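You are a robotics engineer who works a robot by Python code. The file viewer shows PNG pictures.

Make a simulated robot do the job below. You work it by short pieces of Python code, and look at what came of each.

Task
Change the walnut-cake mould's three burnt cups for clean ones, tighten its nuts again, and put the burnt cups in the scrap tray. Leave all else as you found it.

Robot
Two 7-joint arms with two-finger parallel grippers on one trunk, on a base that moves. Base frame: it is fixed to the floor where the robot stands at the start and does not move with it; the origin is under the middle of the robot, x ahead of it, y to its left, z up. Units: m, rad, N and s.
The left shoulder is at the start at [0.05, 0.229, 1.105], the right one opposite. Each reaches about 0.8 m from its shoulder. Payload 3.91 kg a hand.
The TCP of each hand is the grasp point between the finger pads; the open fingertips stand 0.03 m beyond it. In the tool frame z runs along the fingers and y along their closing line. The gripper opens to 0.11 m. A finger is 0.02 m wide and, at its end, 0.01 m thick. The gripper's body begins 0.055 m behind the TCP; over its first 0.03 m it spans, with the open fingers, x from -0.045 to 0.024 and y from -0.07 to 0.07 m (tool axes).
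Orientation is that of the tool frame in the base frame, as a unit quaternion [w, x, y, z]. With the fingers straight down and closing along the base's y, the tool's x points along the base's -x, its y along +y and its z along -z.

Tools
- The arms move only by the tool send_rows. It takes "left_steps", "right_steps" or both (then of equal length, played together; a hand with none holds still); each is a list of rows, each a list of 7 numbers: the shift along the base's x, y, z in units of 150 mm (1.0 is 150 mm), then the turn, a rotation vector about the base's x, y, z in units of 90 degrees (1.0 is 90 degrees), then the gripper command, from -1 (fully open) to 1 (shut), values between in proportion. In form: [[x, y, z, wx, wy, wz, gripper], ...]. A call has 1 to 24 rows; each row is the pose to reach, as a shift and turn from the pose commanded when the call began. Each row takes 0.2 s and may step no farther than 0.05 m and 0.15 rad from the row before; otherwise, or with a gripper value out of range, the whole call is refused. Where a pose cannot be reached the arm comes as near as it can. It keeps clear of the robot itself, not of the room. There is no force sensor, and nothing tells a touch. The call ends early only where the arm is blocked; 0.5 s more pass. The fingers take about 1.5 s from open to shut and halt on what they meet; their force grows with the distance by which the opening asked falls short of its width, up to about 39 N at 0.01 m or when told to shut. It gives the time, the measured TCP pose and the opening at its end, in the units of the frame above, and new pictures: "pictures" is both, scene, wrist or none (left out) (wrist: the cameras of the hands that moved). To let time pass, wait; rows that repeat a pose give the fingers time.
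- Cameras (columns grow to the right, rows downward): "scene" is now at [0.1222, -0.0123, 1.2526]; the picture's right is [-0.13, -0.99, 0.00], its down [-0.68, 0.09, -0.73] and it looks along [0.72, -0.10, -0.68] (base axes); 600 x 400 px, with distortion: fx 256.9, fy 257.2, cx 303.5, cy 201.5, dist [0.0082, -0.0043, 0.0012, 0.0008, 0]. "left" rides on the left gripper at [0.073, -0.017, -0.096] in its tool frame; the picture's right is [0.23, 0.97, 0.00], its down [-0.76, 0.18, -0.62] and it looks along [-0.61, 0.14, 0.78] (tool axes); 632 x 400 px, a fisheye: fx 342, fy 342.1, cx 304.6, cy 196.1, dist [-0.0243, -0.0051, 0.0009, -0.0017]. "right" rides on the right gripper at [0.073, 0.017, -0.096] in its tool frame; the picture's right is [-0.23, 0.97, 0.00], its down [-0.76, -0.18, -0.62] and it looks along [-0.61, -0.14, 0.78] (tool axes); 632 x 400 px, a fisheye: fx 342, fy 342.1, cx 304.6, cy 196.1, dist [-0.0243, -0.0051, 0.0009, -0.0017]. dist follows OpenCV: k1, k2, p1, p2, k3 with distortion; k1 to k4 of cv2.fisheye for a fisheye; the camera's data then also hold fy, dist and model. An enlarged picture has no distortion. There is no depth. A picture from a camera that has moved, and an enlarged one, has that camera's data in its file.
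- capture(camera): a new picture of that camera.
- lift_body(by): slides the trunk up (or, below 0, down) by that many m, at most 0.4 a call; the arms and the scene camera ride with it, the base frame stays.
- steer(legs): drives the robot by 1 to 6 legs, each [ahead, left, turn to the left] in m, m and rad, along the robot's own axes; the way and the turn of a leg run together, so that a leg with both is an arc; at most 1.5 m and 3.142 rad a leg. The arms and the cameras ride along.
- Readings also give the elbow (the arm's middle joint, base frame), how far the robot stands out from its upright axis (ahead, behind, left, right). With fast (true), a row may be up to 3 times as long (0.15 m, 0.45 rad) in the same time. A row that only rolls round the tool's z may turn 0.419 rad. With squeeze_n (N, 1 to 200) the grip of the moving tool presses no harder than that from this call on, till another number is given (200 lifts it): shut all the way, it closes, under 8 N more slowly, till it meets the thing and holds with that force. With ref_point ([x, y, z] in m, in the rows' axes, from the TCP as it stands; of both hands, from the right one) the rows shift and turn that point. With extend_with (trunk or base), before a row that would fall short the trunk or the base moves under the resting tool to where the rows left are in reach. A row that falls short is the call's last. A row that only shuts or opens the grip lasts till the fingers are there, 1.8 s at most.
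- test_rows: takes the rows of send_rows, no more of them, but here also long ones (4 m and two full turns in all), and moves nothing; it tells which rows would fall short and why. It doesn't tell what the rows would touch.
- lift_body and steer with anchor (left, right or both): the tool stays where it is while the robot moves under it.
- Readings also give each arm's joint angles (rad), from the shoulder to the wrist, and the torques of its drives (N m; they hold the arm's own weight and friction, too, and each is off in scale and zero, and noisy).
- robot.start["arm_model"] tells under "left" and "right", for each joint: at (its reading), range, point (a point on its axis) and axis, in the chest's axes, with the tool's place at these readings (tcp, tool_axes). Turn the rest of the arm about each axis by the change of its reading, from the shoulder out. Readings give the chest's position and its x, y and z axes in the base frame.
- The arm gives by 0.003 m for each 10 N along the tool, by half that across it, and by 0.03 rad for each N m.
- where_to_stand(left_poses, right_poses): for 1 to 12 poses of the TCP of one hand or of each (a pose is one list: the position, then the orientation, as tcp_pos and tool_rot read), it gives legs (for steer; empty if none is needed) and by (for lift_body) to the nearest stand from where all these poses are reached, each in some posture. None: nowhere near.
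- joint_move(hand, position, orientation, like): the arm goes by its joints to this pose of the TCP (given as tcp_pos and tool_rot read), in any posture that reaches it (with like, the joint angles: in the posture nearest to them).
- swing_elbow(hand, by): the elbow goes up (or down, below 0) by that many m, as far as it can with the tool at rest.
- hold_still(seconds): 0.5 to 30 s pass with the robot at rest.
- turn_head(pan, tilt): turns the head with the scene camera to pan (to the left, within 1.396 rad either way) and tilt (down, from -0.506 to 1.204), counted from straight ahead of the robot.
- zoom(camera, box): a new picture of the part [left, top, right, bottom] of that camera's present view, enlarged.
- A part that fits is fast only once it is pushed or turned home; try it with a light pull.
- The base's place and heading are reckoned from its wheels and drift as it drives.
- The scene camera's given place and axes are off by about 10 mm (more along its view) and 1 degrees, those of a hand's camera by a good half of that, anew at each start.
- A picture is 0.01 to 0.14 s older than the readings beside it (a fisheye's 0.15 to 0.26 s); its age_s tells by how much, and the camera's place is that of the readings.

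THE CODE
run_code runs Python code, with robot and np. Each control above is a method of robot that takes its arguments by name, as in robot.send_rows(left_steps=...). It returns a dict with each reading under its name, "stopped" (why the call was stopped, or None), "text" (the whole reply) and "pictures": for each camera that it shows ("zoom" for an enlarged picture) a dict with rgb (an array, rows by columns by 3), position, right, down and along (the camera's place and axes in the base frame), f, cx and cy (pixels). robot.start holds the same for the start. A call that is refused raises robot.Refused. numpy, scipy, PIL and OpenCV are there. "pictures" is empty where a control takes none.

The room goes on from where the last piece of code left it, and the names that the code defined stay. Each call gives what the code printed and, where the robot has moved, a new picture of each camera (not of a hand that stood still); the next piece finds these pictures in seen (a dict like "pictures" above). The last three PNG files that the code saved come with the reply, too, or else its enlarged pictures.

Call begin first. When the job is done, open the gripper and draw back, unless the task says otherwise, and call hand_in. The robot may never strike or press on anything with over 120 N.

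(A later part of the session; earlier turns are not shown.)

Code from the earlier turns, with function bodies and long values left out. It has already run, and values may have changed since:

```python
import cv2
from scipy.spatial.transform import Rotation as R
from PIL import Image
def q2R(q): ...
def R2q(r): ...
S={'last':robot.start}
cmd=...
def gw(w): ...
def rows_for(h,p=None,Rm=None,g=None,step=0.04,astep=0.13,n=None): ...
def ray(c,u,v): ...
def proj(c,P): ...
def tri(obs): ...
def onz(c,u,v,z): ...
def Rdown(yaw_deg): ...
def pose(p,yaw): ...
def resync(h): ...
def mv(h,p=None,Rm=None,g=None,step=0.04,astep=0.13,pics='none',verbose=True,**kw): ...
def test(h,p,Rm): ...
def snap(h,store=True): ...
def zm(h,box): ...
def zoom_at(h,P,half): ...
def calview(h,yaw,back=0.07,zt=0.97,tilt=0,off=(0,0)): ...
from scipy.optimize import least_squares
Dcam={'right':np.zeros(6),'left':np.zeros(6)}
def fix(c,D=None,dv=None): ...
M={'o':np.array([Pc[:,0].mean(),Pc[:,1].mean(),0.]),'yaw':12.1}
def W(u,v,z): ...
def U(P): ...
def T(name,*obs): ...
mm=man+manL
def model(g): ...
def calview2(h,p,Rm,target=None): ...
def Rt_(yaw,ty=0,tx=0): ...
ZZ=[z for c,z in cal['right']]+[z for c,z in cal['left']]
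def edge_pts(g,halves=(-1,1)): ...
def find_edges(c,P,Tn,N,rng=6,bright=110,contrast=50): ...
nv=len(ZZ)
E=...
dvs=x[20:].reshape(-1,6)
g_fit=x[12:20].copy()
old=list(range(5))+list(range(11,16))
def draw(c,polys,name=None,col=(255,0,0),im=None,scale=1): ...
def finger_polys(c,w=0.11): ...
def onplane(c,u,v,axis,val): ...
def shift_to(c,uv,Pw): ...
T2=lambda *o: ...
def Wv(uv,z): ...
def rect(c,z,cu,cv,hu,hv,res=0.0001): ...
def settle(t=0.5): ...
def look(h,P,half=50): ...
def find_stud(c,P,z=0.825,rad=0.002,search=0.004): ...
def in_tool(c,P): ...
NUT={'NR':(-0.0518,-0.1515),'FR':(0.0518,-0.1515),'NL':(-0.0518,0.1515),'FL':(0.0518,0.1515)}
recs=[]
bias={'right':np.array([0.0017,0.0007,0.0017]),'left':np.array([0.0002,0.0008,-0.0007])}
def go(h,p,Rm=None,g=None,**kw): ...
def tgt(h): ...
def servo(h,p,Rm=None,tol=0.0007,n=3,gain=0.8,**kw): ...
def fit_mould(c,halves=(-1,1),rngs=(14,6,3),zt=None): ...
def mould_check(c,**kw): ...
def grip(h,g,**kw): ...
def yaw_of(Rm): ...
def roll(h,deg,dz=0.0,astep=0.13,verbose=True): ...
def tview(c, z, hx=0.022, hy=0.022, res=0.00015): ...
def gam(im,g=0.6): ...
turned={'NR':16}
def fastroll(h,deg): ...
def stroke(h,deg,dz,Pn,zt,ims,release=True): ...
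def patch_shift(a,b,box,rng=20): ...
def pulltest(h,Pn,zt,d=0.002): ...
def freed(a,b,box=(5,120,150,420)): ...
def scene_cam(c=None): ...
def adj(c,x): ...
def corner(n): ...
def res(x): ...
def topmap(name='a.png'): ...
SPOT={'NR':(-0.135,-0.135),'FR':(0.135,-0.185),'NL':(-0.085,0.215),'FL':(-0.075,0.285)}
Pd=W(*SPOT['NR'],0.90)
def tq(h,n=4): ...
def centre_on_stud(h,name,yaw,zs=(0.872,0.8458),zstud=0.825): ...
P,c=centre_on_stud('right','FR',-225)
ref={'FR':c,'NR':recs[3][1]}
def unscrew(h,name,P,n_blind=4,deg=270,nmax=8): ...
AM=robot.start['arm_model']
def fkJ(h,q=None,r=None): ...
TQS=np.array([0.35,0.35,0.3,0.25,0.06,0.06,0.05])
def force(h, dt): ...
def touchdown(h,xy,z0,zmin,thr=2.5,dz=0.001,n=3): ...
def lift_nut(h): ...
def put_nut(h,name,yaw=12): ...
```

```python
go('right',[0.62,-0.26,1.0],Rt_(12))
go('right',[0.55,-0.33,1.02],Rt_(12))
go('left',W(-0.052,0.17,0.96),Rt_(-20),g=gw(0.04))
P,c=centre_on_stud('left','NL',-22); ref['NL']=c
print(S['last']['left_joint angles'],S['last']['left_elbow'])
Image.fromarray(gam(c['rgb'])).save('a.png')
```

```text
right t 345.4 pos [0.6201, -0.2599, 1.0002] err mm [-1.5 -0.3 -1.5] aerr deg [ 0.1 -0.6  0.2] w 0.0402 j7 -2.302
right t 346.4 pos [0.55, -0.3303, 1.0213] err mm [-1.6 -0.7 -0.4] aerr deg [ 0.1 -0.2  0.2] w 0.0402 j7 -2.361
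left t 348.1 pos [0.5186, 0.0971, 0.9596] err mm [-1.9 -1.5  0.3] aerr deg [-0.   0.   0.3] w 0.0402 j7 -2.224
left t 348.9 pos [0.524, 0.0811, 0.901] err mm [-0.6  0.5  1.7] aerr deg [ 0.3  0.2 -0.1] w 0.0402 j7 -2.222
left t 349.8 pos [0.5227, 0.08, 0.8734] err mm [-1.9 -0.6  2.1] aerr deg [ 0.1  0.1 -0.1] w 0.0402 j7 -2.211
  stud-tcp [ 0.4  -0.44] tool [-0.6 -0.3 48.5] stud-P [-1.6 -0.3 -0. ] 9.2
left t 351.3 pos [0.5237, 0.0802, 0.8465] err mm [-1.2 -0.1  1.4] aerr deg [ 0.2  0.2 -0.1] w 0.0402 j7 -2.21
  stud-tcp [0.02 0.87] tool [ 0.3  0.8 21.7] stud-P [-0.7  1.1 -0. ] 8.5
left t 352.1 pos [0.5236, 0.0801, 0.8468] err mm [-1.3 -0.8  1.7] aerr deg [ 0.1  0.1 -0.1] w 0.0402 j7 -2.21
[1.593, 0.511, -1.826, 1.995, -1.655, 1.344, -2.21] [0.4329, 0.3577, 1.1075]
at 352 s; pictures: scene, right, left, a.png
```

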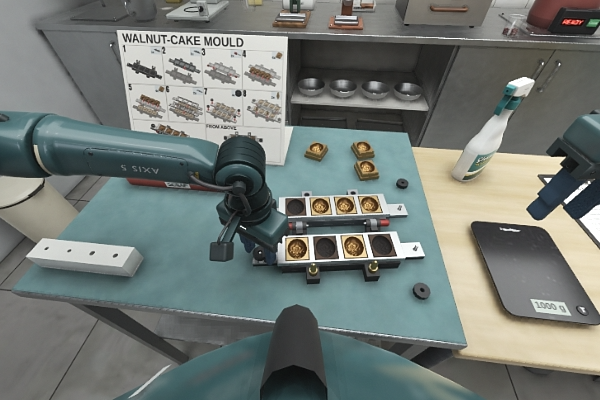

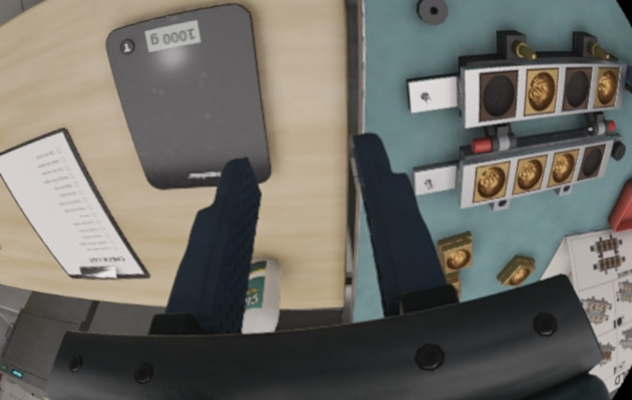

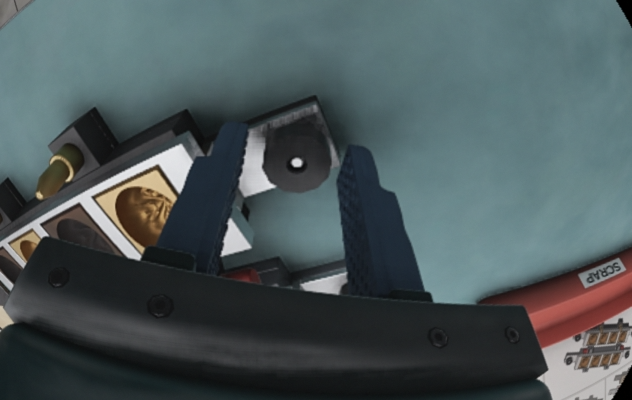

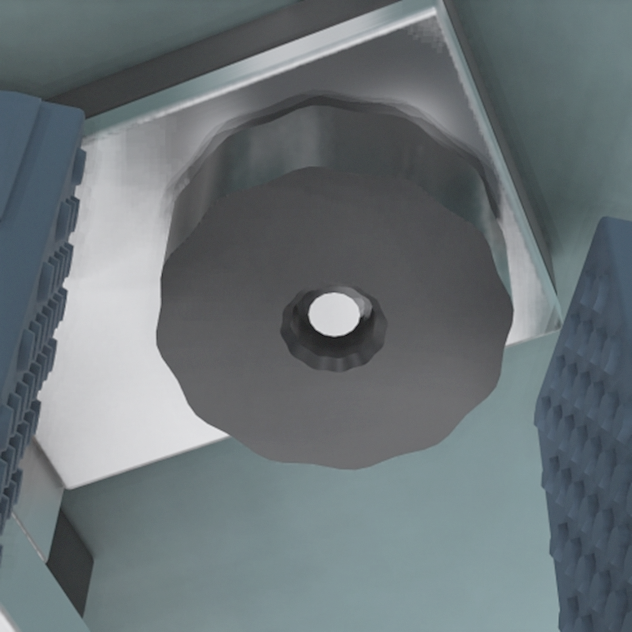

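```python
bias['left']=np.array([0.0012,0.0005,-0.0014])
mv('left',cmd['left']['p']-[0,0,0.0007])
unscrew('left','NL',P)
```

```text
left t 352.6 pos [0.5239, 0.081, 0.8452] err mm [-1.   0.1  0.8] aerr deg [ 0.1  0.1 -0.1] w 0.0402 j7 -2.21
grip left w 0.0265 pos [0.5244, 0.0808, 0.8449] 
roll 3 yaw -19.0 err [ 1.   0.4 -0.8] aerr [-0.  -0.1 -0.2] w 0.0263 tq [13.47, -2.26, 6.65, 0.6, 0.14, -0.85, 0.23] j7 -2.161
roll 3 yaw -16.0 err [ 1.2  0.4 -0.8] aerr [ 0.  -0.  -0.2] w 0.0254 tq [14.3, -1.95, 6.51, 0.0, 0.09, -0.36, 0.19] j7 -2.11
roll 264 yaw -112.0 err [-0.5 -0.4 -1.9] aerr [-0.4  0.2  0.1] w 0.025 tq [14.89, -1.28, 7.3, -0.67, -0.68, -0.35, 0.21] j7 2.487
grip left w 0.0398 pos [0.524, 0.0808, 0.8464] 
grip left w 0.0249 pos [0.5248, 0.0799, 0.8449] 
roll 270 yaw -112.0 err [ 1.9 -0.8 -0.8] aerr [-0.1  0.1 -0. ] w 0.0251 tq [13.84, -1.76, 6.6, -0.24, -0.47, -0.57, 0.2] j7 2.487
grip left w 0.0399 pos [0.5251, 0.0798, 0.8457] 
grip left w 0.025 pos [0.5233, 0.0814, 0.8462] 
roll 270 yaw -112.0 err [-1.5  0.9 -0.4] aerr [-0.2  0.3  0.2] w 0.025 tq [13.67, -2.13, 6.63, -0.74, -0.6, -0.69, 0.21] j7 2.494
grip left w 0.0399 pos [0.5236, 0.0798, 0.8472] 
grip left w 0.0252 pos [0.5241, 0.0809, 0.8464] 
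roll 270 yaw -112.0 err [-0.1 -0.6 -0.8] aerr [0.  0.2 0.4] w 0.0252 tq [13.26, -2.46, 5.75, -0.02, -0.21, -0.94, 0.13] j7 2.498
grip left w 0.0401 pos [0.5252, 0.0795, 0.8481] 
grip left w 0.025 pos [0.5248, 0.0799, 0.8493] 
roll 270 yaw -112.0 err [ 0. -1. -0.] aerr [-0.   0.3  0.2] w 0.025 tq [13.8, -1.72, 5.78, -0.7, -0.91, -0.38, 0.19] j7 2.491
  pull: dz read 0.0 dtq [1.4 0.1 1.1 0.2 0.  0.1 0. ]
  shifts (0, 0, 1.0) (0, 0, 1.0)
grip left w 0.0403 pos [0.525, 0.0807, 0.8491] 
grip left w 0.0251 pos [0.5238, 0.0809, 0.8496] 
roll 270 yaw -112.0 err [-0.6 -0.9  0.9] aerr [-0.2 -0.1  0.1] w 0.0251 tq [13.49, -1.46, 6.1, -0.04, -0.02, -0.43, 0.1] j7 2.489
  pull: dz read 1.4 dtq [-0.2 -0.3 -0.1 -0.   0.   0.   0. ]
  shifts (-2, -8, 0.87) (0, 0, 0.98)
FREE 1620
at 434 s; pictures: scene, left, a.png, b.png
```

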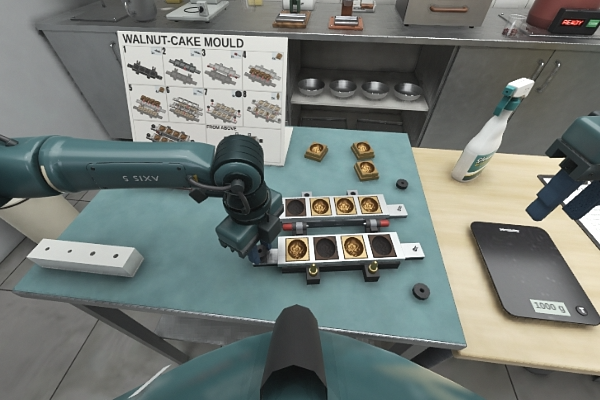

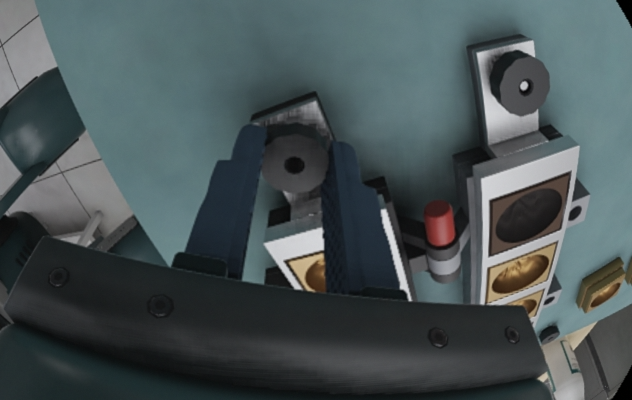

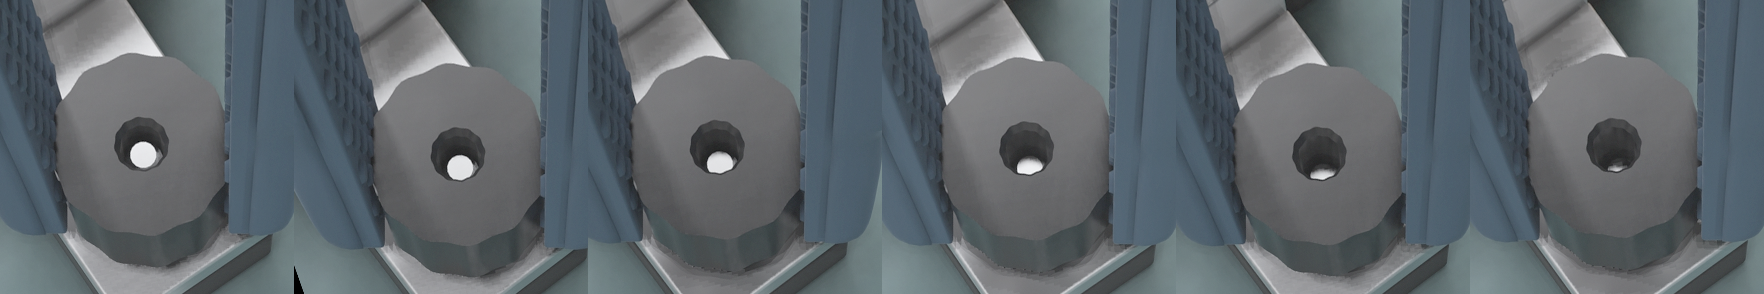

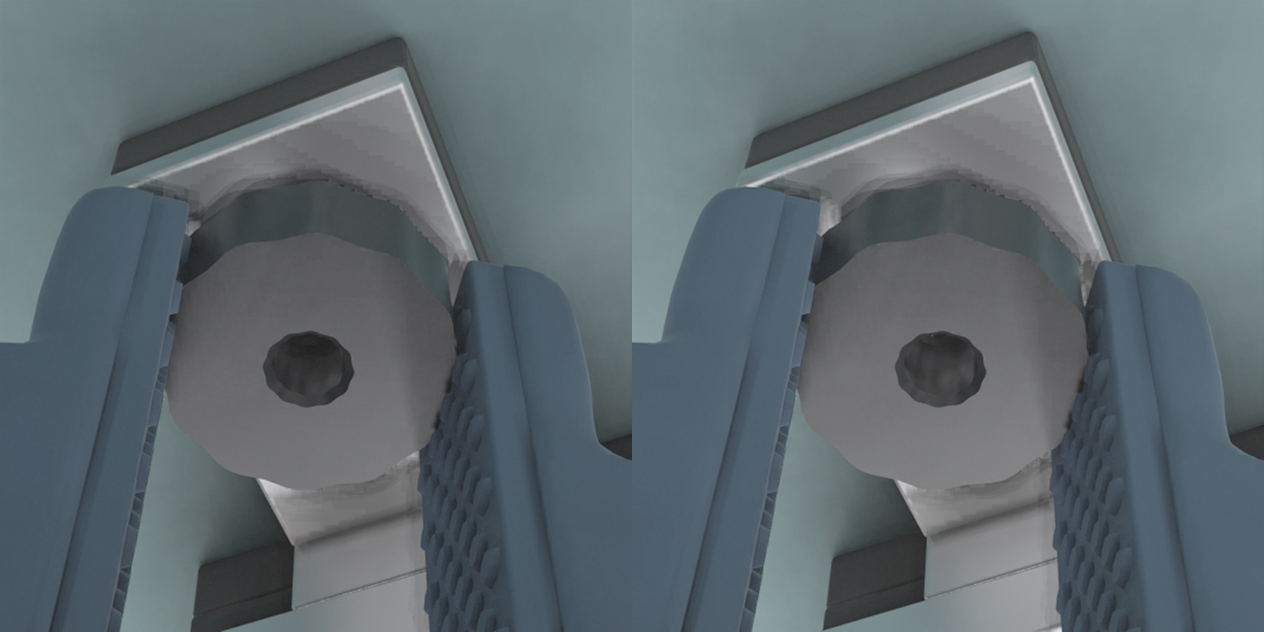

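```python
lift_nut('left'); put_nut('left','NL',yaw=130)
go('left',W(0.0,0.18,0.91),Rt_(50))
P,c=centre_on_stud('left','FL',-15); ref['FL']=c
print(S['last']['left_joint angles'],S['last']['left_elbow'])
Image.fromarray(gam(c['rgb'])).save('a.png')
```

```text
left t 435.0 pos [0.5243, 0.0804, 0.8628] err mm [-0.6 -0.5  1.9] aerr deg [-0.2  0.  -0.2] w 0.0251 j7 2.485
left t 436.2 pos [0.5231, 0.0804, 0.899] err mm [-1.8 -0.5  0.1] aerr deg [-0.2  0.  -0.2] w 0.0251 j7 2.492
left t 439.8 pos [0.4799, 0.1358, 0.8992] err mm [0.1 0.4 0.6] aerr deg [-0.2 -0.1 -0.2] w 0.0251 j7 0.407
touchdown [(837.0, [-0.0, 0.1, 0.4]), (836.0, [0.0, 0.1, 0.1]), (835.0, [0.1, 0.1, -0.1]), (834.0, [0.2, 0.3, 1.0]), (833.0, [0.1, 0.3, 1.5]), (832.0, [-0.1, 0.3, 3.2])]
grip left w 0.0399 pos [0.4793, 0.1341, 0.8322] 
left t 454.0 pos [0.477, 0.1335, 0.8993] err mm [-2.8 -1.9  0.7] aerr deg [-0.   0.3 -0.1] w 0.0399 j7 0.414
left t 456.6 pos [0.5688, 0.1174, 0.9093] err mm [-1.5 -1.6  0.7] aerr deg [ 0.3 -0.1 -0.3] w 0.0399 j7 -1.168
left t 458.9 pos [0.6268, 0.1003, 0.899] err mm [-0.1 -1.7  0.4] aerr deg [ 0.1  0.1 -0.1] w 0.0399 j7 -2.417
left t 459.8 pos [0.6253, 0.1026, 0.8709] err mm [-1.6  0.6  0.3] aerr deg [0.1 0.1 0.1] w 0.0399 j7 -2.417
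  stud-tcp [-0.2  -0.87] tool [-0.  -1.  45.7] stud-P [-0.8  0.2 -0. ] 10.0
left t 461.4 pos [0.625, 0.0992, 0.8448] err mm [-1.7 -2.1  0.4] aerr deg [ 0.1 -0.   0.1] w 0.0401 j7 -2.419
  stud-tcp [0.14 3.4 ] tool [ 0.7  3.3 19.8] stud-P [-0.5  1.  -0. ] 9.1
left t 462.4 pos [0.6258, 0.1024, 0.8435] err mm [-1.  -1.6 -0.9] aerr deg [ 0.1 -0.   0.1] w 0.0401 j7 -2.424
[1.485, 0.44, -1.653, 1.581, -1.651, 1.454, -2.424] [0.4426, 0.3359, 1.0743]
at 462 s; pictures: scene, left, a.png
```

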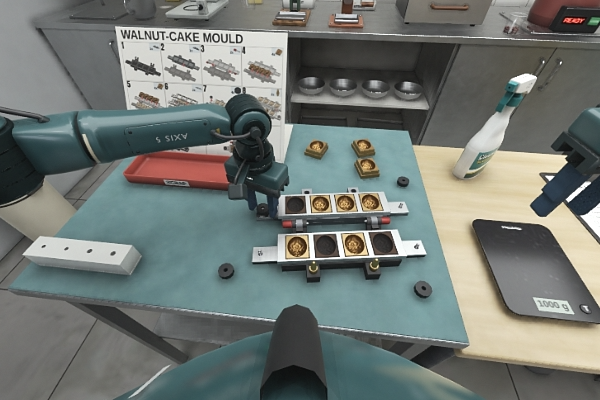

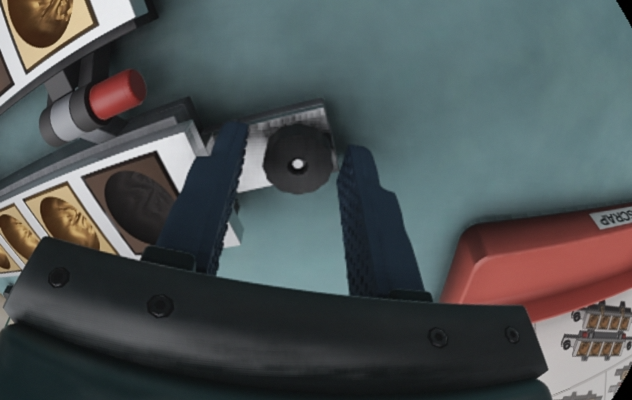

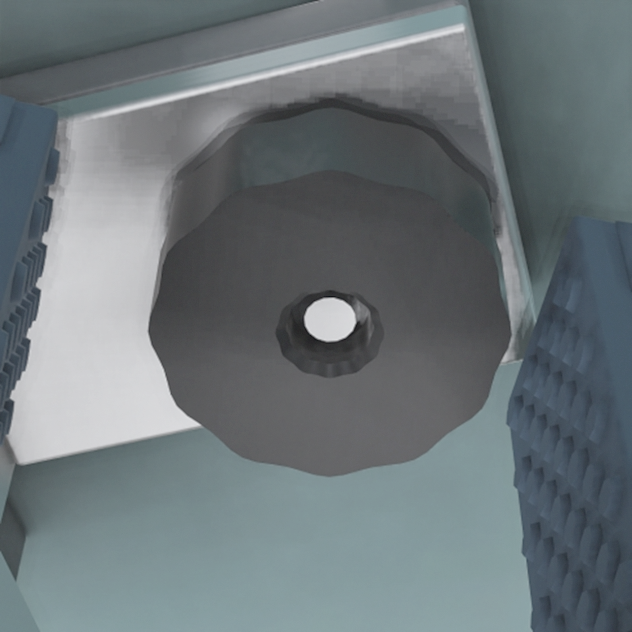

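```python
CAMT={'right':np.array([0.073,0.017,-0.096]),'left':np.array([0.073,-0.017,-0.096])}
for z in ZZ:
    print(z['hand'],np.round(z['Rt'].inv().apply(z['position']-z['tcp'])*1000,1),np.round(z['Rt'].inv().apply(z['right']),4),np.round(z['Rt'].inv().apply(z['along']),4))
print(np.round(c['Rt'].inv().apply(c['position']-c['tcp'])*1000-Dcam['left'][:3]*1000,1))
```

```text
right [ 70.1  15.9 -94.5] [-0.226   0.9741  0.0014] [-0.6065 -0.1419  0.7823]
right [ 72.   15.1 -96.9] [-0.2293  0.9734 -0.0013] [-0.6066 -0.1418  0.7822]
right [ 73.5  16.6 -95.7] [-2.266e-01  9.740e-01 -8.000e-04] [-0.6065 -0.1404  0.7826]
right [ 75.8  16.3 -95.6] [-0.226   0.9741 -0.0016] [-0.6078 -0.1397  0.7817]
right [ 73.8  17.1 -94.6] [-0.228   0.9736 -0.0012] [-0.6075 -0.1413  0.7816]
right [ 73.1  17.1 -95.8] [-0.2279  0.9737 -0.0025] [-0.6063 -0.1399  0.7828]
right [ 70.5  16.6 -96.3] [-0.2278  0.9737 -0.0016] [-0.6068 -0.1406  0.7824]
right [ 73.4  16.4 -96.1] [-0.2279  0.9737  0.0046] [-0.6058 -0.1455  0.7822]
right [ 70.5  16.3 -94.9] [-2.282e-01  9.736e-01 -5.000e-04] [-0.6085 -0.1423  0.7808]
right [ 72.   19.  -96.6] [-2.269e-01  9.739e-01 -4.000e-04] [-0.6059 -0.1408  0.783 ]
right [ 72.6  17.5 -95.6] [-2.276e-01  9.738e-01 -5.000e-04] [-0.6078 -0.1415  0.7814]
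left [ 73.  -17.7 -96.2] [ 0.227   0.9739 -0.0021] [-0.6072  0.1431  0.7817]
left [ 73.9 -17.  -96.5] [2.265e-01 9.740e-01 7.000e-04] [-0.6084  0.1409  0.781 ]
left [ 73.1 -16.1 -95.9] [0.2272 0.9739 0.0014] [-0.6083  0.1408  0.7811]
left [ 72.3 -16.6 -97.1] [0.2281 0.9736 0.0017] [-0.6058  0.1407  0.783 ]
left [ 69.7 -18.2 -96.1] [ 0.2281  0.9736 -0.0011] [-0.6055  0.1428  0.783 ]
left [ 70.3 -18.1 -96.4] [ 0.2259  0.9742 -0.0017] [-0.6068  0.142   0.782 ]
left [ 72.7 -17.2 -96.9] [ 0.2264  0.9741 -0.0016] [-0.6086  0.1427  0.7805]
left [ 73.5 -15.4 -96.5] [0.2264 0.974  0.0025] [-0.6063  0.1389  0.783 ]
left [ 72.6 -17.6 -95.7] [ 2.273e-01  9.739e-01 -6.000e-04] [-0.6074  0.1423  0.7816]
left [ 73.2 -18.2 -96. ] [ 2.311e-01  9.730e-01 -1.000e-04] [-0.6046  0.1438  0.7835]
left [ 71.3 -17.9 -97. ] [2.265e-01 9.740e-01 5.000e-04] [-0.6093  0.1413  0.7802]
[ 72.4 -16.5 -97.5]
at 462 s; pictures: none, as the robot has not moved
```

```python
CAMT={'right':np.array([0.0726,0.0169,-0.096]),'left':np.array([0.0726,-0.0169,-0.096])}
def mkR(r,a):
    r=np.array(r)/np.linalg.norm(r); a=np.array(a)-r*np.dot(a,r); a/=np.linalg.norm(a); return R.from_matrix(np.stack([r,np.cross(a,r),a],1))
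RTC={'right':mkR([-0.2273,0.9738,0],[-0.607,-0.1417,0.782]),'left':mkR([0.2273,0.9738,0],[-0.607,0.1417,0.782])}
def fuse(c):
    if c.get('fused'): return c
    h=c['hand']; o=dict(c)
    Rc=R.from_matrix(np.stack([c['right'],c['down'],c['along']],1)); R2=Rc*RTC[h].inv()
    Rt=R.from_rotvec(0.5*(R2*c['Rt'].inv()).as_rotvec())*c['Rt']
    tcp=0.5*(c['tcp']+c['position']-Rt.apply(CAMT[h]))
    Mx=(Rt*RTC[h]).as_matrix()
    o.update(Rt=Rt,tcp=tcp,position=tcp+Rt.apply(CAMT[h]),right=Mx[:,0],down=Mx[:,1],along=Mx[:,2],fused=True); return o
def fix(c,D=None,dv=None):
    c=fuse(c); h=c['hand']; D=Dcam[h] if D is None else D
    Rt=c['Rt']; o=dict(c)
    Rw=Rt*R.from_rotvec(D[3:])*Rt.inv()
    pos=np.array(c['position'])+Rt.apply(D[:3])
    if dv is not None:
        Rv=R.from_rotvec(dv[3:]); pos=c['tcp']+Rv.apply(pos-c['tcp'])+dv[:3]; Rw=Rv*Rw; o['tcp']=c['tcp']+dv[:3]; o['Rt']=Rv*Rt
    o['position']=pos
    for k in('right','down','along'): o[k]=Rw.apply(np.array(c[k],float))
    return o
ZZ=[fuse(z) for z in ZZ]
def res(x):
    P,_,_=edge_pts(x[12:20]); dv=x[20:].reshape(-1,6); D={'right':x[:6],'left':x[6:12]}; o=[]
    for i,z in enumerate(ZZ):
        idx,q,n=E[i]
        rr=((proj(fix(z,D[z['hand']],dv[i]),P[idx])-q)*n).sum(1)/0.5
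        o.append(np.sign(rr)*np.sqrt(np.log1p(rr**2)))
    for h in D: o+=[D[h][:3]/0.005,D[h][3:]/0.01]
    o+=[(dv[:,:3]/0.0005).ravel(),(dv[:,3:]/0.001).ravel()]
    return np.concatenate(o)
x0=np.r_[Dcam['right'],Dcam['left'],g_fit,dvs.ravel()]
s=least_squares(res,x0,x_scale=0.001,max_nfev=40); xx=s.x
print(np.round(xx[:12].reshape(2,6),4)); print(np.round(xx[12:20],4),np.degrees(xx[14]))
dvs=xx[20:].reshape(-1,6); print(np.round(dvs.std(0)*1000,2),np.round(dvs[:11].mean(0)*1000,2),np.round(dvs[11:].mean(0)*1000,2))
cov=np.linalg.inv(s.jac.T@s.jac); print(np.round(np.sqrt(np.diag(cov))[:20]*1000,2))
```

```text
[[ 0.0009  0.0001  0.012   0.0037  0.003  -0.0028]
 [-0.      0.005   0.0041  0.0036  0.0071  0.0077]]
[ 0.6065 -0.0572  0.2107  0.8321  0.0519  0.0539  0.0258  0.0223] 12.074929642594384
[0.35 0.33 0.36 0.42 0.47 0.67] [-0.01 -0.17 -0.    0.17  0.1   0.04] [ 0.01  0.17  0.    0.27 -0.   -0.02]
[0.34 0.25 0.67 0.45 0.45 1.42 0.35 0.26 0.69 0.46 0.46 1.43 0.12 0.12
 1.39 0.59 0.11 0.12 0.06 0.05]
at 462 s; pictures: none, as the robot has not moved
```

```python
Dcam['right']=xx[:6].copy(); Dcam['left']=xx[6:12].copy(); g_fit=xx[12:20].copy()
M['o']=np.array([g_fit[0],g_fit[1],0]); M['yaw']=np.degrees(g_fit[2]); ZT=g_fit[3]; ZS=0.8240; ZTAB=0.8015; ZN=0.8255
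Zc=[fix(ZZ[i],None,dvs[i]) for i in range(nv)]
for n in ['sNL','sNR','sFL','sFR','hL','hR']:
    Pq,e=tri([(Zc[old[i]],*m[n]) for i,m in enumerate(mm) if n in m]); print(n,np.round(U(Pq)*1000,1))
P=W(*NUT['FL'],ZS)
settle(); c=look('left',P,60); Ps,sc,im=find_stud(c,P,z=ZS,search=0.005); d=(Ps-c['tcp'])
print('  stud-tcp',np.round(d*1000,2),'tool',np.round(in_tool(c,Ps)*1000,1),'stud-P',np.round((Ps-P)*1000,1),round(sc,1), c['tcp'],tgt('left'))
```

```text
sNL [-51.8 151.7 823.7]
sNR [ -51.6 -151.7  824.4]
sFL [ 51.8 151.9 823.5]
sFR [  51.6 -151.1  824.1]
hL [ 96.9  53.9 821.4]
hR [ 97.  -53.9 821.3]
  stud-tcp [ -1.67   0.35 -20.05] tool [ 1.7 -0.1 20.1] stud-P [-1.2  0.7  0. ] 8.8 [0.62596057 0.10207954 0.84405421] [0.62562383 0.10350196 0.8458    ]
at 463 s; pictures: scene, 594_zoom.png
```

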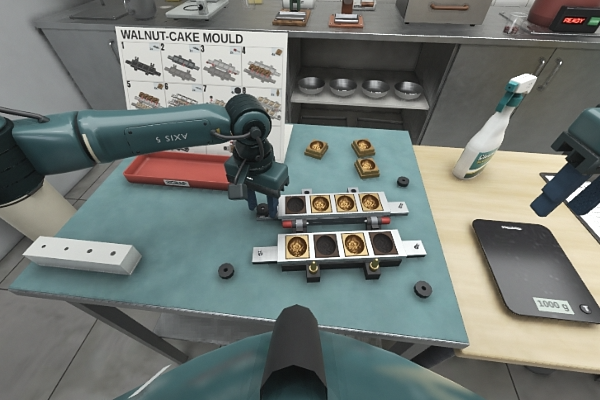

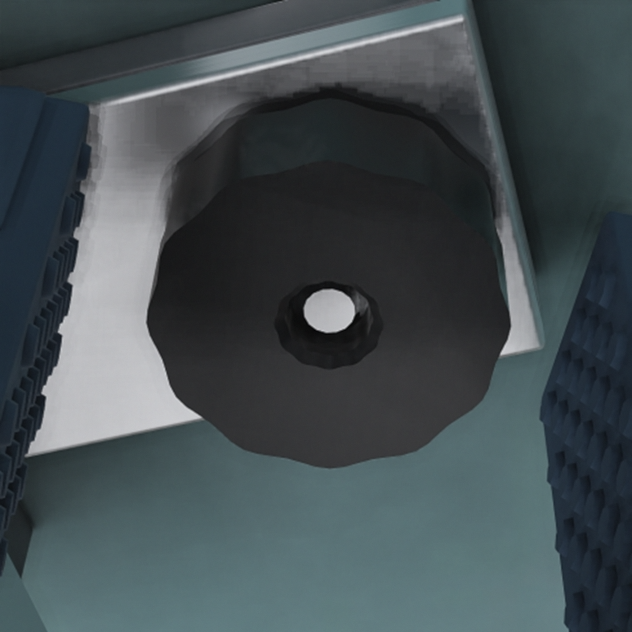

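```python
ref['FL']=c
mv('left',cmd['left']['p']+[-0.001,0.0002,0])
unscrew('left','FL',P)
```

```text
left t 463.6 pos [0.6257, 0.1029, 0.8441] err mm [-0.1 -1.3 -0.3] aerr deg [ 0.1 -0.   0.1] w 0.0401 j7 -2.423
grip left w 0.0255 pos [0.6255, 0.1026, 0.8442] 
roll 3 yaw -12.0 err [ 0.8 -1.  -1.6] aerr [ 0.1 -0.  -0.3] w 0.0251 tq [18.68, -1.77, 7.51, -0.83, -0.25, -0.23, 0.16] j7 -2.377
roll 3 yaw -9.0 err [ 0.9 -1.1 -0.3] aerr [ 0.   0.3 -0.5] w 0.0251 tq [18.29, -1.68, 8.14, -0.8, -0.42, -0.23, 0.27] j7 -2.334
roll 264 yaw -105.0 err [ 0.6 -0.1 -1. ] aerr [-0.2  0.1 -0.2] w 0.025 tq [17.78, -1.77, 8.0, 0.52, -0.08, -0.25, 0.19] j7 2.274
grip left w 0.04 pos [0.6245, 0.1039, 0.8468] 
grip left w 0.0252 pos [0.6255, 0.1041, 0.8471] 
roll 270 yaw -105.0 err [ 2.3 -0.7  0.6] aerr [-0.2 -0.1  0. ] w 0.0252 tq [13.98, -2.19, 5.49, 0.23, 0.03, -0.23, 0.21] j7 2.279
grip left w 0.0402 pos [0.6266, 0.1029, 0.8474] 
grip left w 0.025 pos [0.625, 0.1031, 0.8476] 
roll 270 yaw -105.0 err [ 0.3 -0.8  0.1] aerr [-0.3 -0.   0. ] w 0.025 tq [15.3, -1.66, 6.28, -0.05, 0.09, -0.27, 0.22] j7 2.283
grip left w 0.0402 pos [0.6249, 0.1029, 0.8482] 
grip left w 0.0249 pos [0.6246, 0.1024, 0.848] 
roll 270 yaw -105.0 err [ 1.4  0.3 -0.9] aerr [-0.1 -0.1  0.1] w 0.0249 tq [15.23, -2.07, 6.23, -0.12, -0.09, -0.14, 0.23] j7 2.283
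grip left w 0.04 pos [0.626, 0.1039, 0.8479] 
grip left w 0.0252 pos [0.6257, 0.103, 0.8473] 
roll 270 yaw -105.0 err [ 0.4  0.7 -0.5] aerr [-0.1  0.2  0. ] w 0.025 tq [15.43, -0.57, 5.95, -0.42, -0.23, 0.31, 0.2] j7 2.281
  pull: dz read 0.0 dtq [ 2.4 -1.3  1.7  0.2  0.1 -0.3 -0.1]
  shifts (0, 0, 1.0) (0, 0, 1.0)
grip left w 0.0402 pos [0.6252, 0.1043, 0.8492] 
grip left w 0.025 pos [0.625, 0.1028, 0.85] 
roll 270 yaw -105.0 err [ 0.7 -0.7 -0. ] aerr [-0.3 -0.2 -0.1] w 0.025 tq [15.36, -1.94, 6.14, -0.03, -0.03, -0.28, 0.18] j7 2.283
  pull: dz read 1.7 dtq [-0.1  0.3  0.3 -0.1 -0.   0.   0. ]
  shifts (-2, -5, 0.81) (0, 0, 0.83)
FREE 1620
at 544 s; pictures: scene, left, a.png, b.png
```

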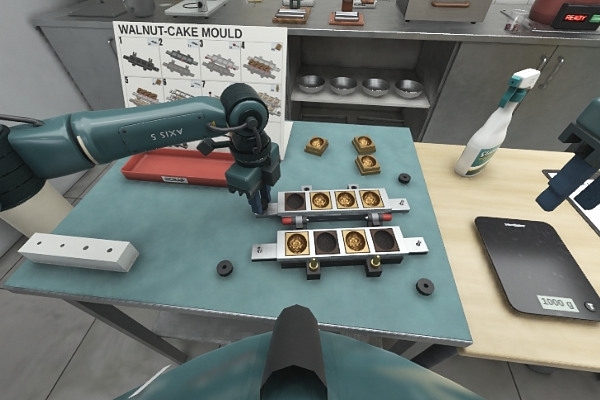

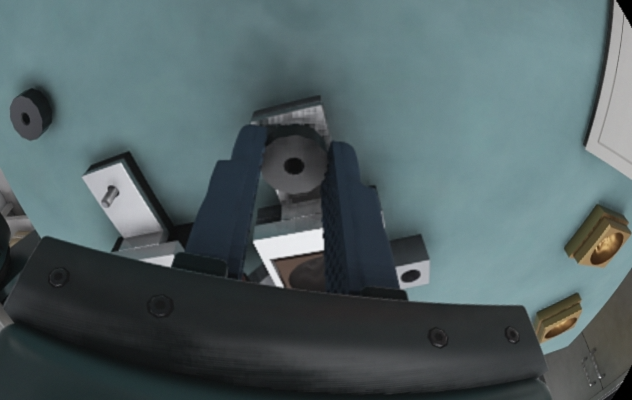

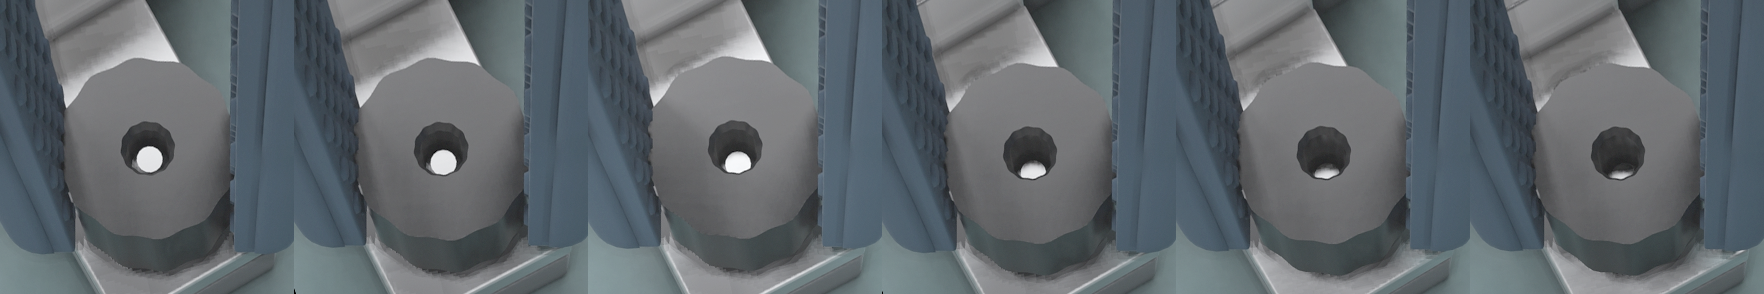

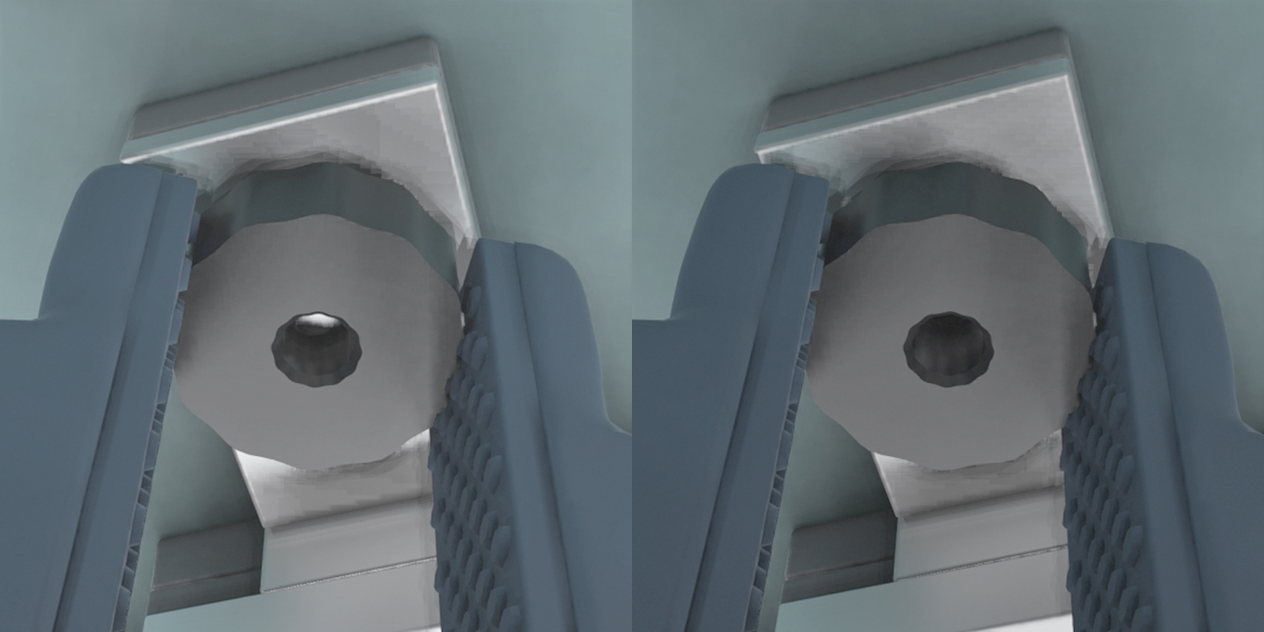

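```python
lift_nut('left'); put_nut('left','FL',yaw=130)
go('left',W(-0.04,0.04,0.95),Rt_(102.1),g=gw(0.08)); settle()
c=look('left',W(-0.03,0.08,ZT),130); mould_check(c); mould_check(c,halves=(-1,)); mould_check(c,halves=(1,))
go('left',W(-0.052,0.0,0.93),Rt_(102.1)); settle()
c=look('left',W(-0.03,0.04,ZT),130); mould_check(c); mould_check(c,halves=(-1,)); mould_check(c,halves=(1,))
```

```text
left t 545.1 pos [0.6255, 0.1027, 0.8626] err mm [-0.3 -1.5  1.7] aerr deg [-0.3 -0.2 -0.1] w 0.025 j7 2.285
left t 546.3 pos [0.6257, 0.1024, 0.9003] err mm [-0.1 -1.8  1.4] aerr deg [-0.3 -0.2 -0.1] w 0.025 j7 2.29
left t 550.0 pos [0.4737, 0.2058, 0.8989] err mm [-1.  -0.5  0.3] aerr deg [-0.  -0.1 -0.2] w 0.025 j7 0.182
touchdown [(837.0, [-0.0, 0.0, -0.2]), (836.0, [-0.1, 0.1, 0.0]), (835.0, [-0.0, 0.1, 0.2]), (834.0, [-0.1, 0.2, 0.0]), (833.0, [-0.3, 0.2, 3.1])]
grip left w 0.0403 pos [0.4754, 0.205, 0.8329] 
left t 562.9 pos [0.4738, 0.2067, 0.9018] err mm [-0.9  0.4  3.2] aerr deg [-0.  -0.1 -0.1] w 0.0403 j7 0.183
left t 564.8 pos [0.56, -0.0271, 0.9502] err mm [-0.2 -1.1  1.6] aerr deg [ 0.4  0.4 -0.3] w 0.0798 j7 -0.01
mould shift mm [-0.5  1.3] dyaw 0.31 n 81 res 0.3
mould shift mm [-0.6  1.1] dyaw 0.11 n 50 res 0.21
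mould shift mm [-0.8  1.7] dyaw -0.07 n 31 res 0.18
left t 566.1 pos [0.5571, -0.0673, 0.9298] err mm [0.3 0.3 1.2] aerr deg [ 0.3  0.4 -0.2] w 0.0798 j7 0.035
mould shift mm [-0.5  0.2] dyaw 0.27 n 91 res 0.48
mould shift mm [-0.5  0. ] dyaw 0.12 n 64 res 0.34
mould shift mm [-0.9  0.6] dyaw 0.01 n 27 res 0.15
at 567 s; pictures: scene, left, 690_zoom.png, 694_zoom.png
```

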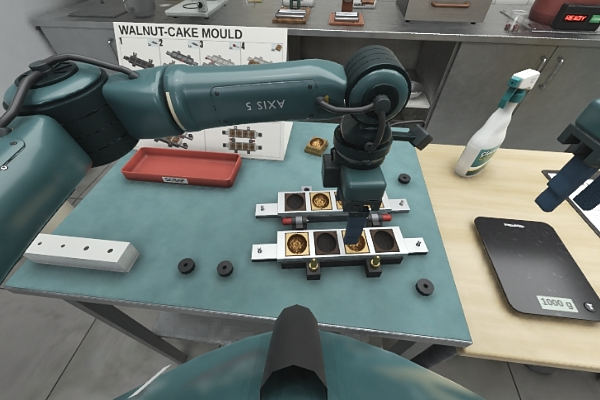

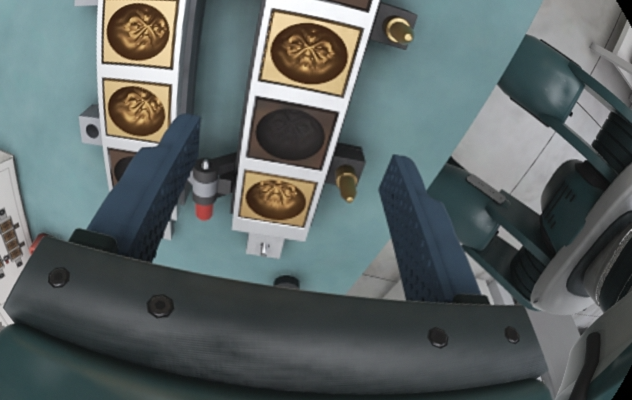

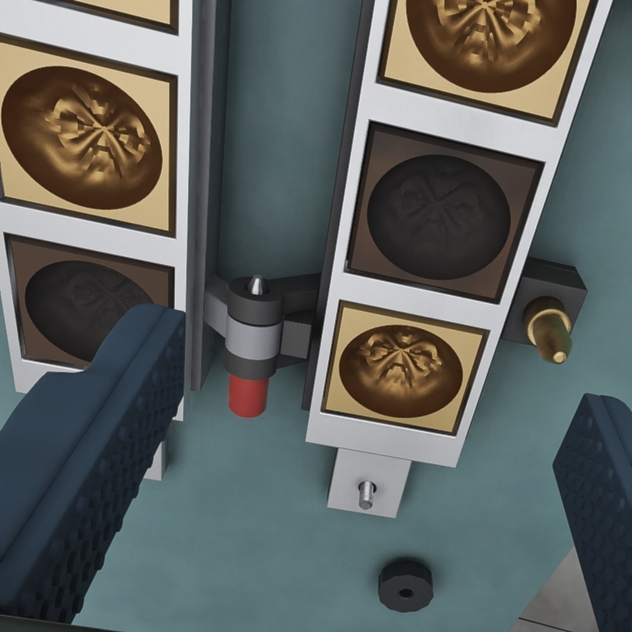

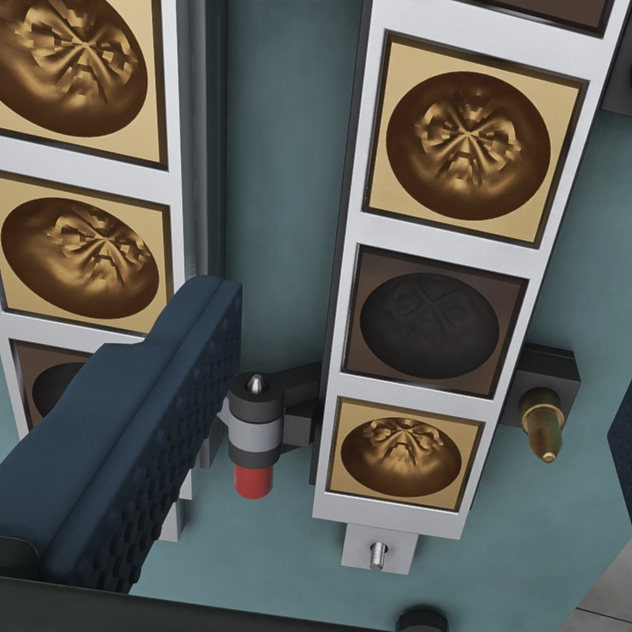

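```python
A=Zc[16]
for uv in[(130,110),(139,93),(310,144),(311,128),(426,175),(438,157),(594,206),(584,186)]: print(uv,np.round(onplane(A,*uv,1,0.117)*1000,1))
for uv in[(149,77),(326,113),(426,135),(584,168)]: print('base',uv,[np.round(onplane(A,*uv,2,z)*1000,1).tolist() for z in (0.8015,)])
A=Zc[6]
for uv in[(558,119),(590,122),(588,135),(566,135)]: print('b',uv,[np.round(onplane(A,*uv,0,u)*1000,1).tolist() for u in (-0.083,)])
sc=zm('scene',[262,215,352,290]); Image.fromarray(gam(sc['rgb'],0.7)).save('a.png')
Image.fromarray(gam(Zc[16]['rgb'],0.6)).resize((1264,1264),Image.BICUBIC).crop((150,0,1264,650)).save('b.png')
```

```text
(130, 110) [-80.6 117.  831.8]
(139, 93) [-80.8 117.  821.7]
(310, 144) [-22.  117.  829.8]
(311, 128) [-22.9 117.  820.7]
(426, 175) [ 18.8 117.  833.4]
(438, 157) [ 23.1 117.  821.8]
(594, 206) [ 81.4 117.  831.1]
(584, 186) [ 79.2 117.  820.5]
base (149, 77) [[-84.0, 110.3, 801.5]]
base (326, 113) [[-19.1, 111.3, 801.5]]
base (426, 135) [[19.8, 111.3, 801.5]]
base (584, 168) [[84.7, 111.9, 801.5]]
b (558, 119) [[-83.0, 129.6, 877.7]]
b (590, 122) [[-83.0, 134.5, 882.4]]
b (588, 135) [[-83.0, 132.1, 887.9]]
b (566, 135) [[-83.0, 128.5, 885.9]]
at 567 s; pictures: a.png, b.png
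```

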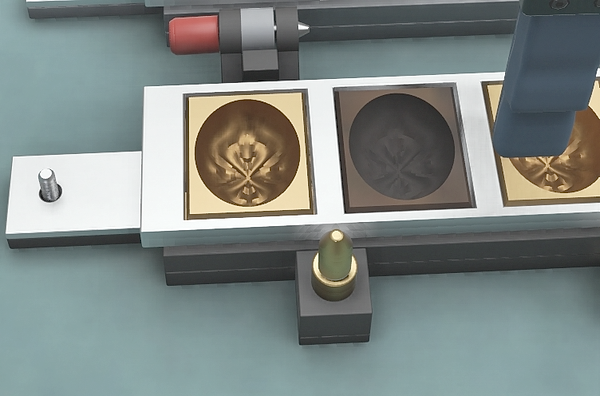

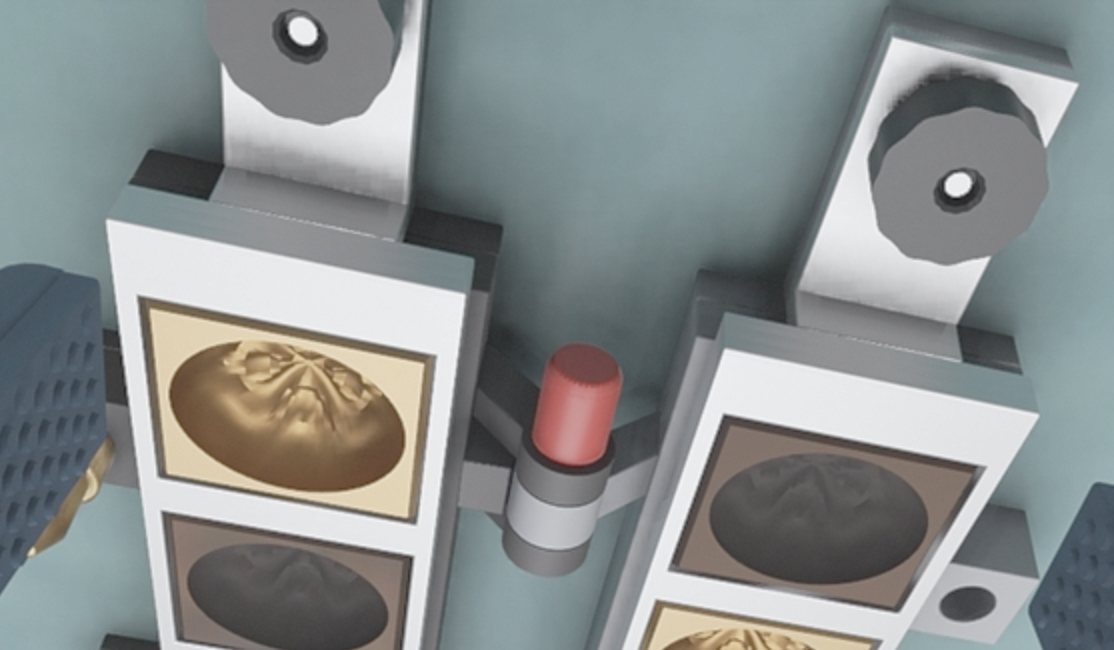

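```python
Rb={'left':R.identity(),'right':R.identity()}
def pose_now(h): return fuse(snap(h,False))
def go(h,p,Rm=None,g=None,**kw): return mv(h,np.array(p,float)+bias[h],None if Rm is None else Rb[h]*Rm,g,**kw)
def fine(h,p,Rm,n=3,tol=0.0006,atol=0.15,**kw):
    p=np.array(p,float); go(h,p,Rm,verbose=False,**kw)
    for i in range(n+1):
        settle(); c=pose_now(h); e=p-c['tcp']; ea=(Rm*c['Rt'].inv()).as_rotvec()
        if (np.abs(e).max()<tol and np.degrees(np.abs(ea).max())<atol) or i==n: break
        assert np.abs(e).max()<0.006 and np.degrees(np.abs(ea).max())<2,(e,ea)
        bias[h]=bias[h]+0.8*e; Rb[h]=R.from_rotvec(0.8*ea)*Rb[h]; go(h,p,Rm,verbose=False)
    print('fine',h,i,'err',np.round(-e*1000,1),np.round(-np.degrees(ea),2),'bias',np.round(bias[h]*1000,1),np.round(np.degrees(Rb[h].as_rotvec()),2))
    return c
go('left',W(-0.04,0.2,0.98),Rt_(50))
go('left',W(-0.02,0.33,0.98),Rt_(12.1)); settle()
c=fix(snap('left',False))
def gridmap(c,z,cu,cv,hu,hv,res=0.0005,name='a.png',step=0.05):
    im,us,vs=rect(c,z,cu,cv,hu,hv,res); im=np.ascontiguousarray(gam(im,0.8))
    for u in np.arange(np.ceil(us[-1]/step)*step,us[0],step):
        y=int(round((us[0]-u)/res)); cv2.line(im,(0,y),(im.shape[1],y),(255,255,0),1); cv2.putText(im,'%.3f'%u,(2,y-2),0,0.4,(255,255,0))
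    for v in np.arange(np.ceil(vs[-1]/step)*step,vs[0],step):
        x=int(round((vs[0]-v)/res)); cv2.line(im,(x,0),(x,im.shape[0]),(255,255,0),1); cv2.putText(im,'%.3f'%v,(x+2,12),0,0.4,(255,255,0))
    if name: Image.fromarray(im).save(name)
    return im
gridmap(c,ZTAB,0.08,0.36,0.18,0.27); trayview=c
```

```text
left t 568.4 pos [0.5256, 0.1289, 0.9796] err mm [-1.1 -1.6  1. ] aerr deg [0.1 0.  0.1] w 0.0798 j7 -1.077
left t 570.1 pos [0.5186, 0.2612, 0.9802] err mm [-0.5 -0.6  1.6] aerr deg [-0.3 -0.3 -0.4] w 0.0798 j7 -2.119
at 571 s; pictures: scene, left, a.png
```

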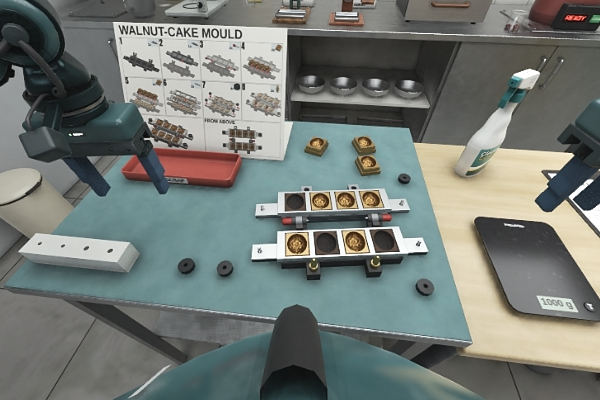

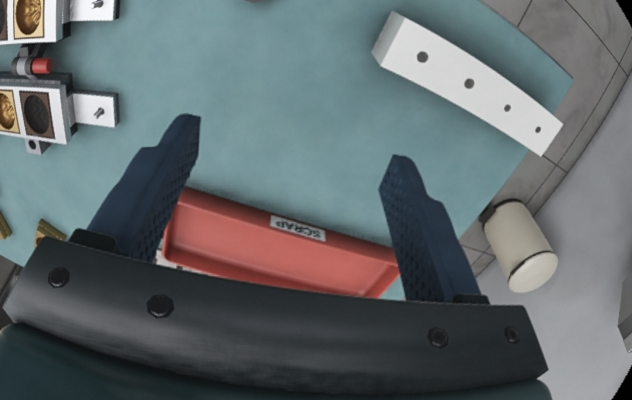

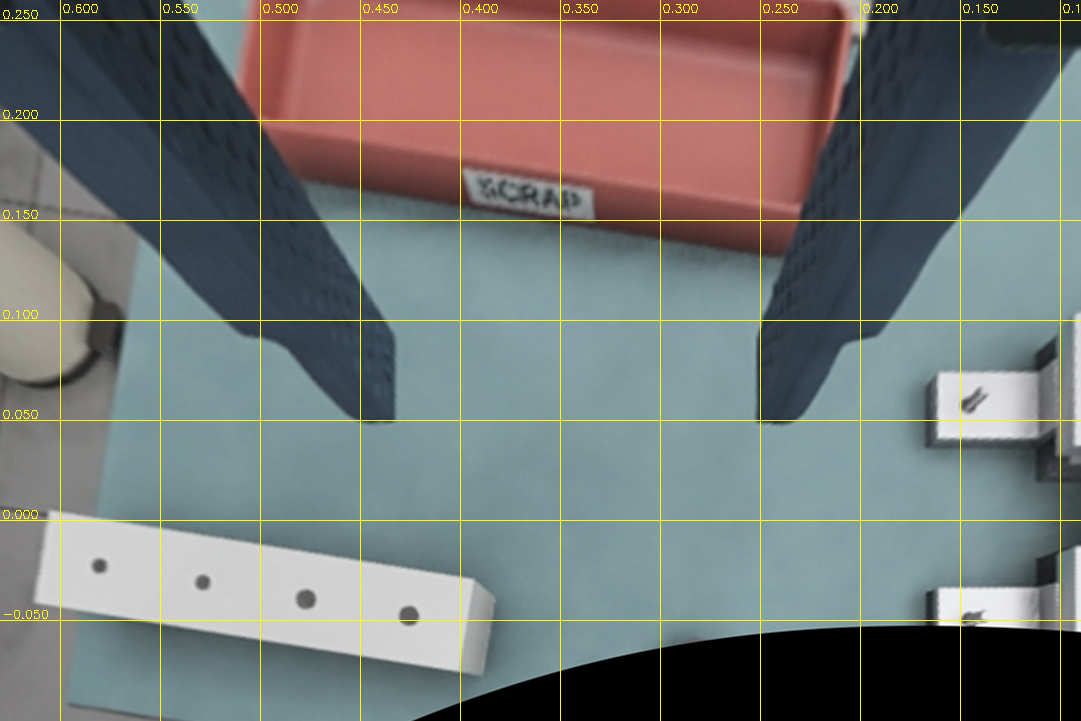

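```python
YW=M['yaw']
go('left',W(-0.04,0.15,0.97),Rt_(60),g=gw(0.072))
go('left',W(-0.052,0.0,0.93),Rt_(YW+90))
c=fine('left',W(-0.052,0.0,0.875),Rt_(YW+90),step=0.015)
c=look('left',W(-0.052,0.0,ZT),130); f=mould_check(c,halves=(-1,))
```

```text
left t 572.4 pos [0.5381, 0.0793, 0.9695] err mm [ 0.9 -2.3  0.9] aerr deg [0.  0.  0.3] w 0.0722 j7 -0.824
left t 574.1 pos [0.5564, -0.0668, 0.9293] err mm [-0.4  0.8  0.7] aerr deg [ 0.1  0.1 -0.1] w 0.0722 j7 0.04
fine left 2 err [-0.5  0.2  0.5] [-0.    0.01 -0.08] bias [-0.7  2.6 -0.9] [-0.04  0.    0.2 ]
mould shift mm [-0.3 -0.9] dyaw 0.07 n 60 res 0.37
at 578 s; pictures: scene, left, 714_zoom.png
```

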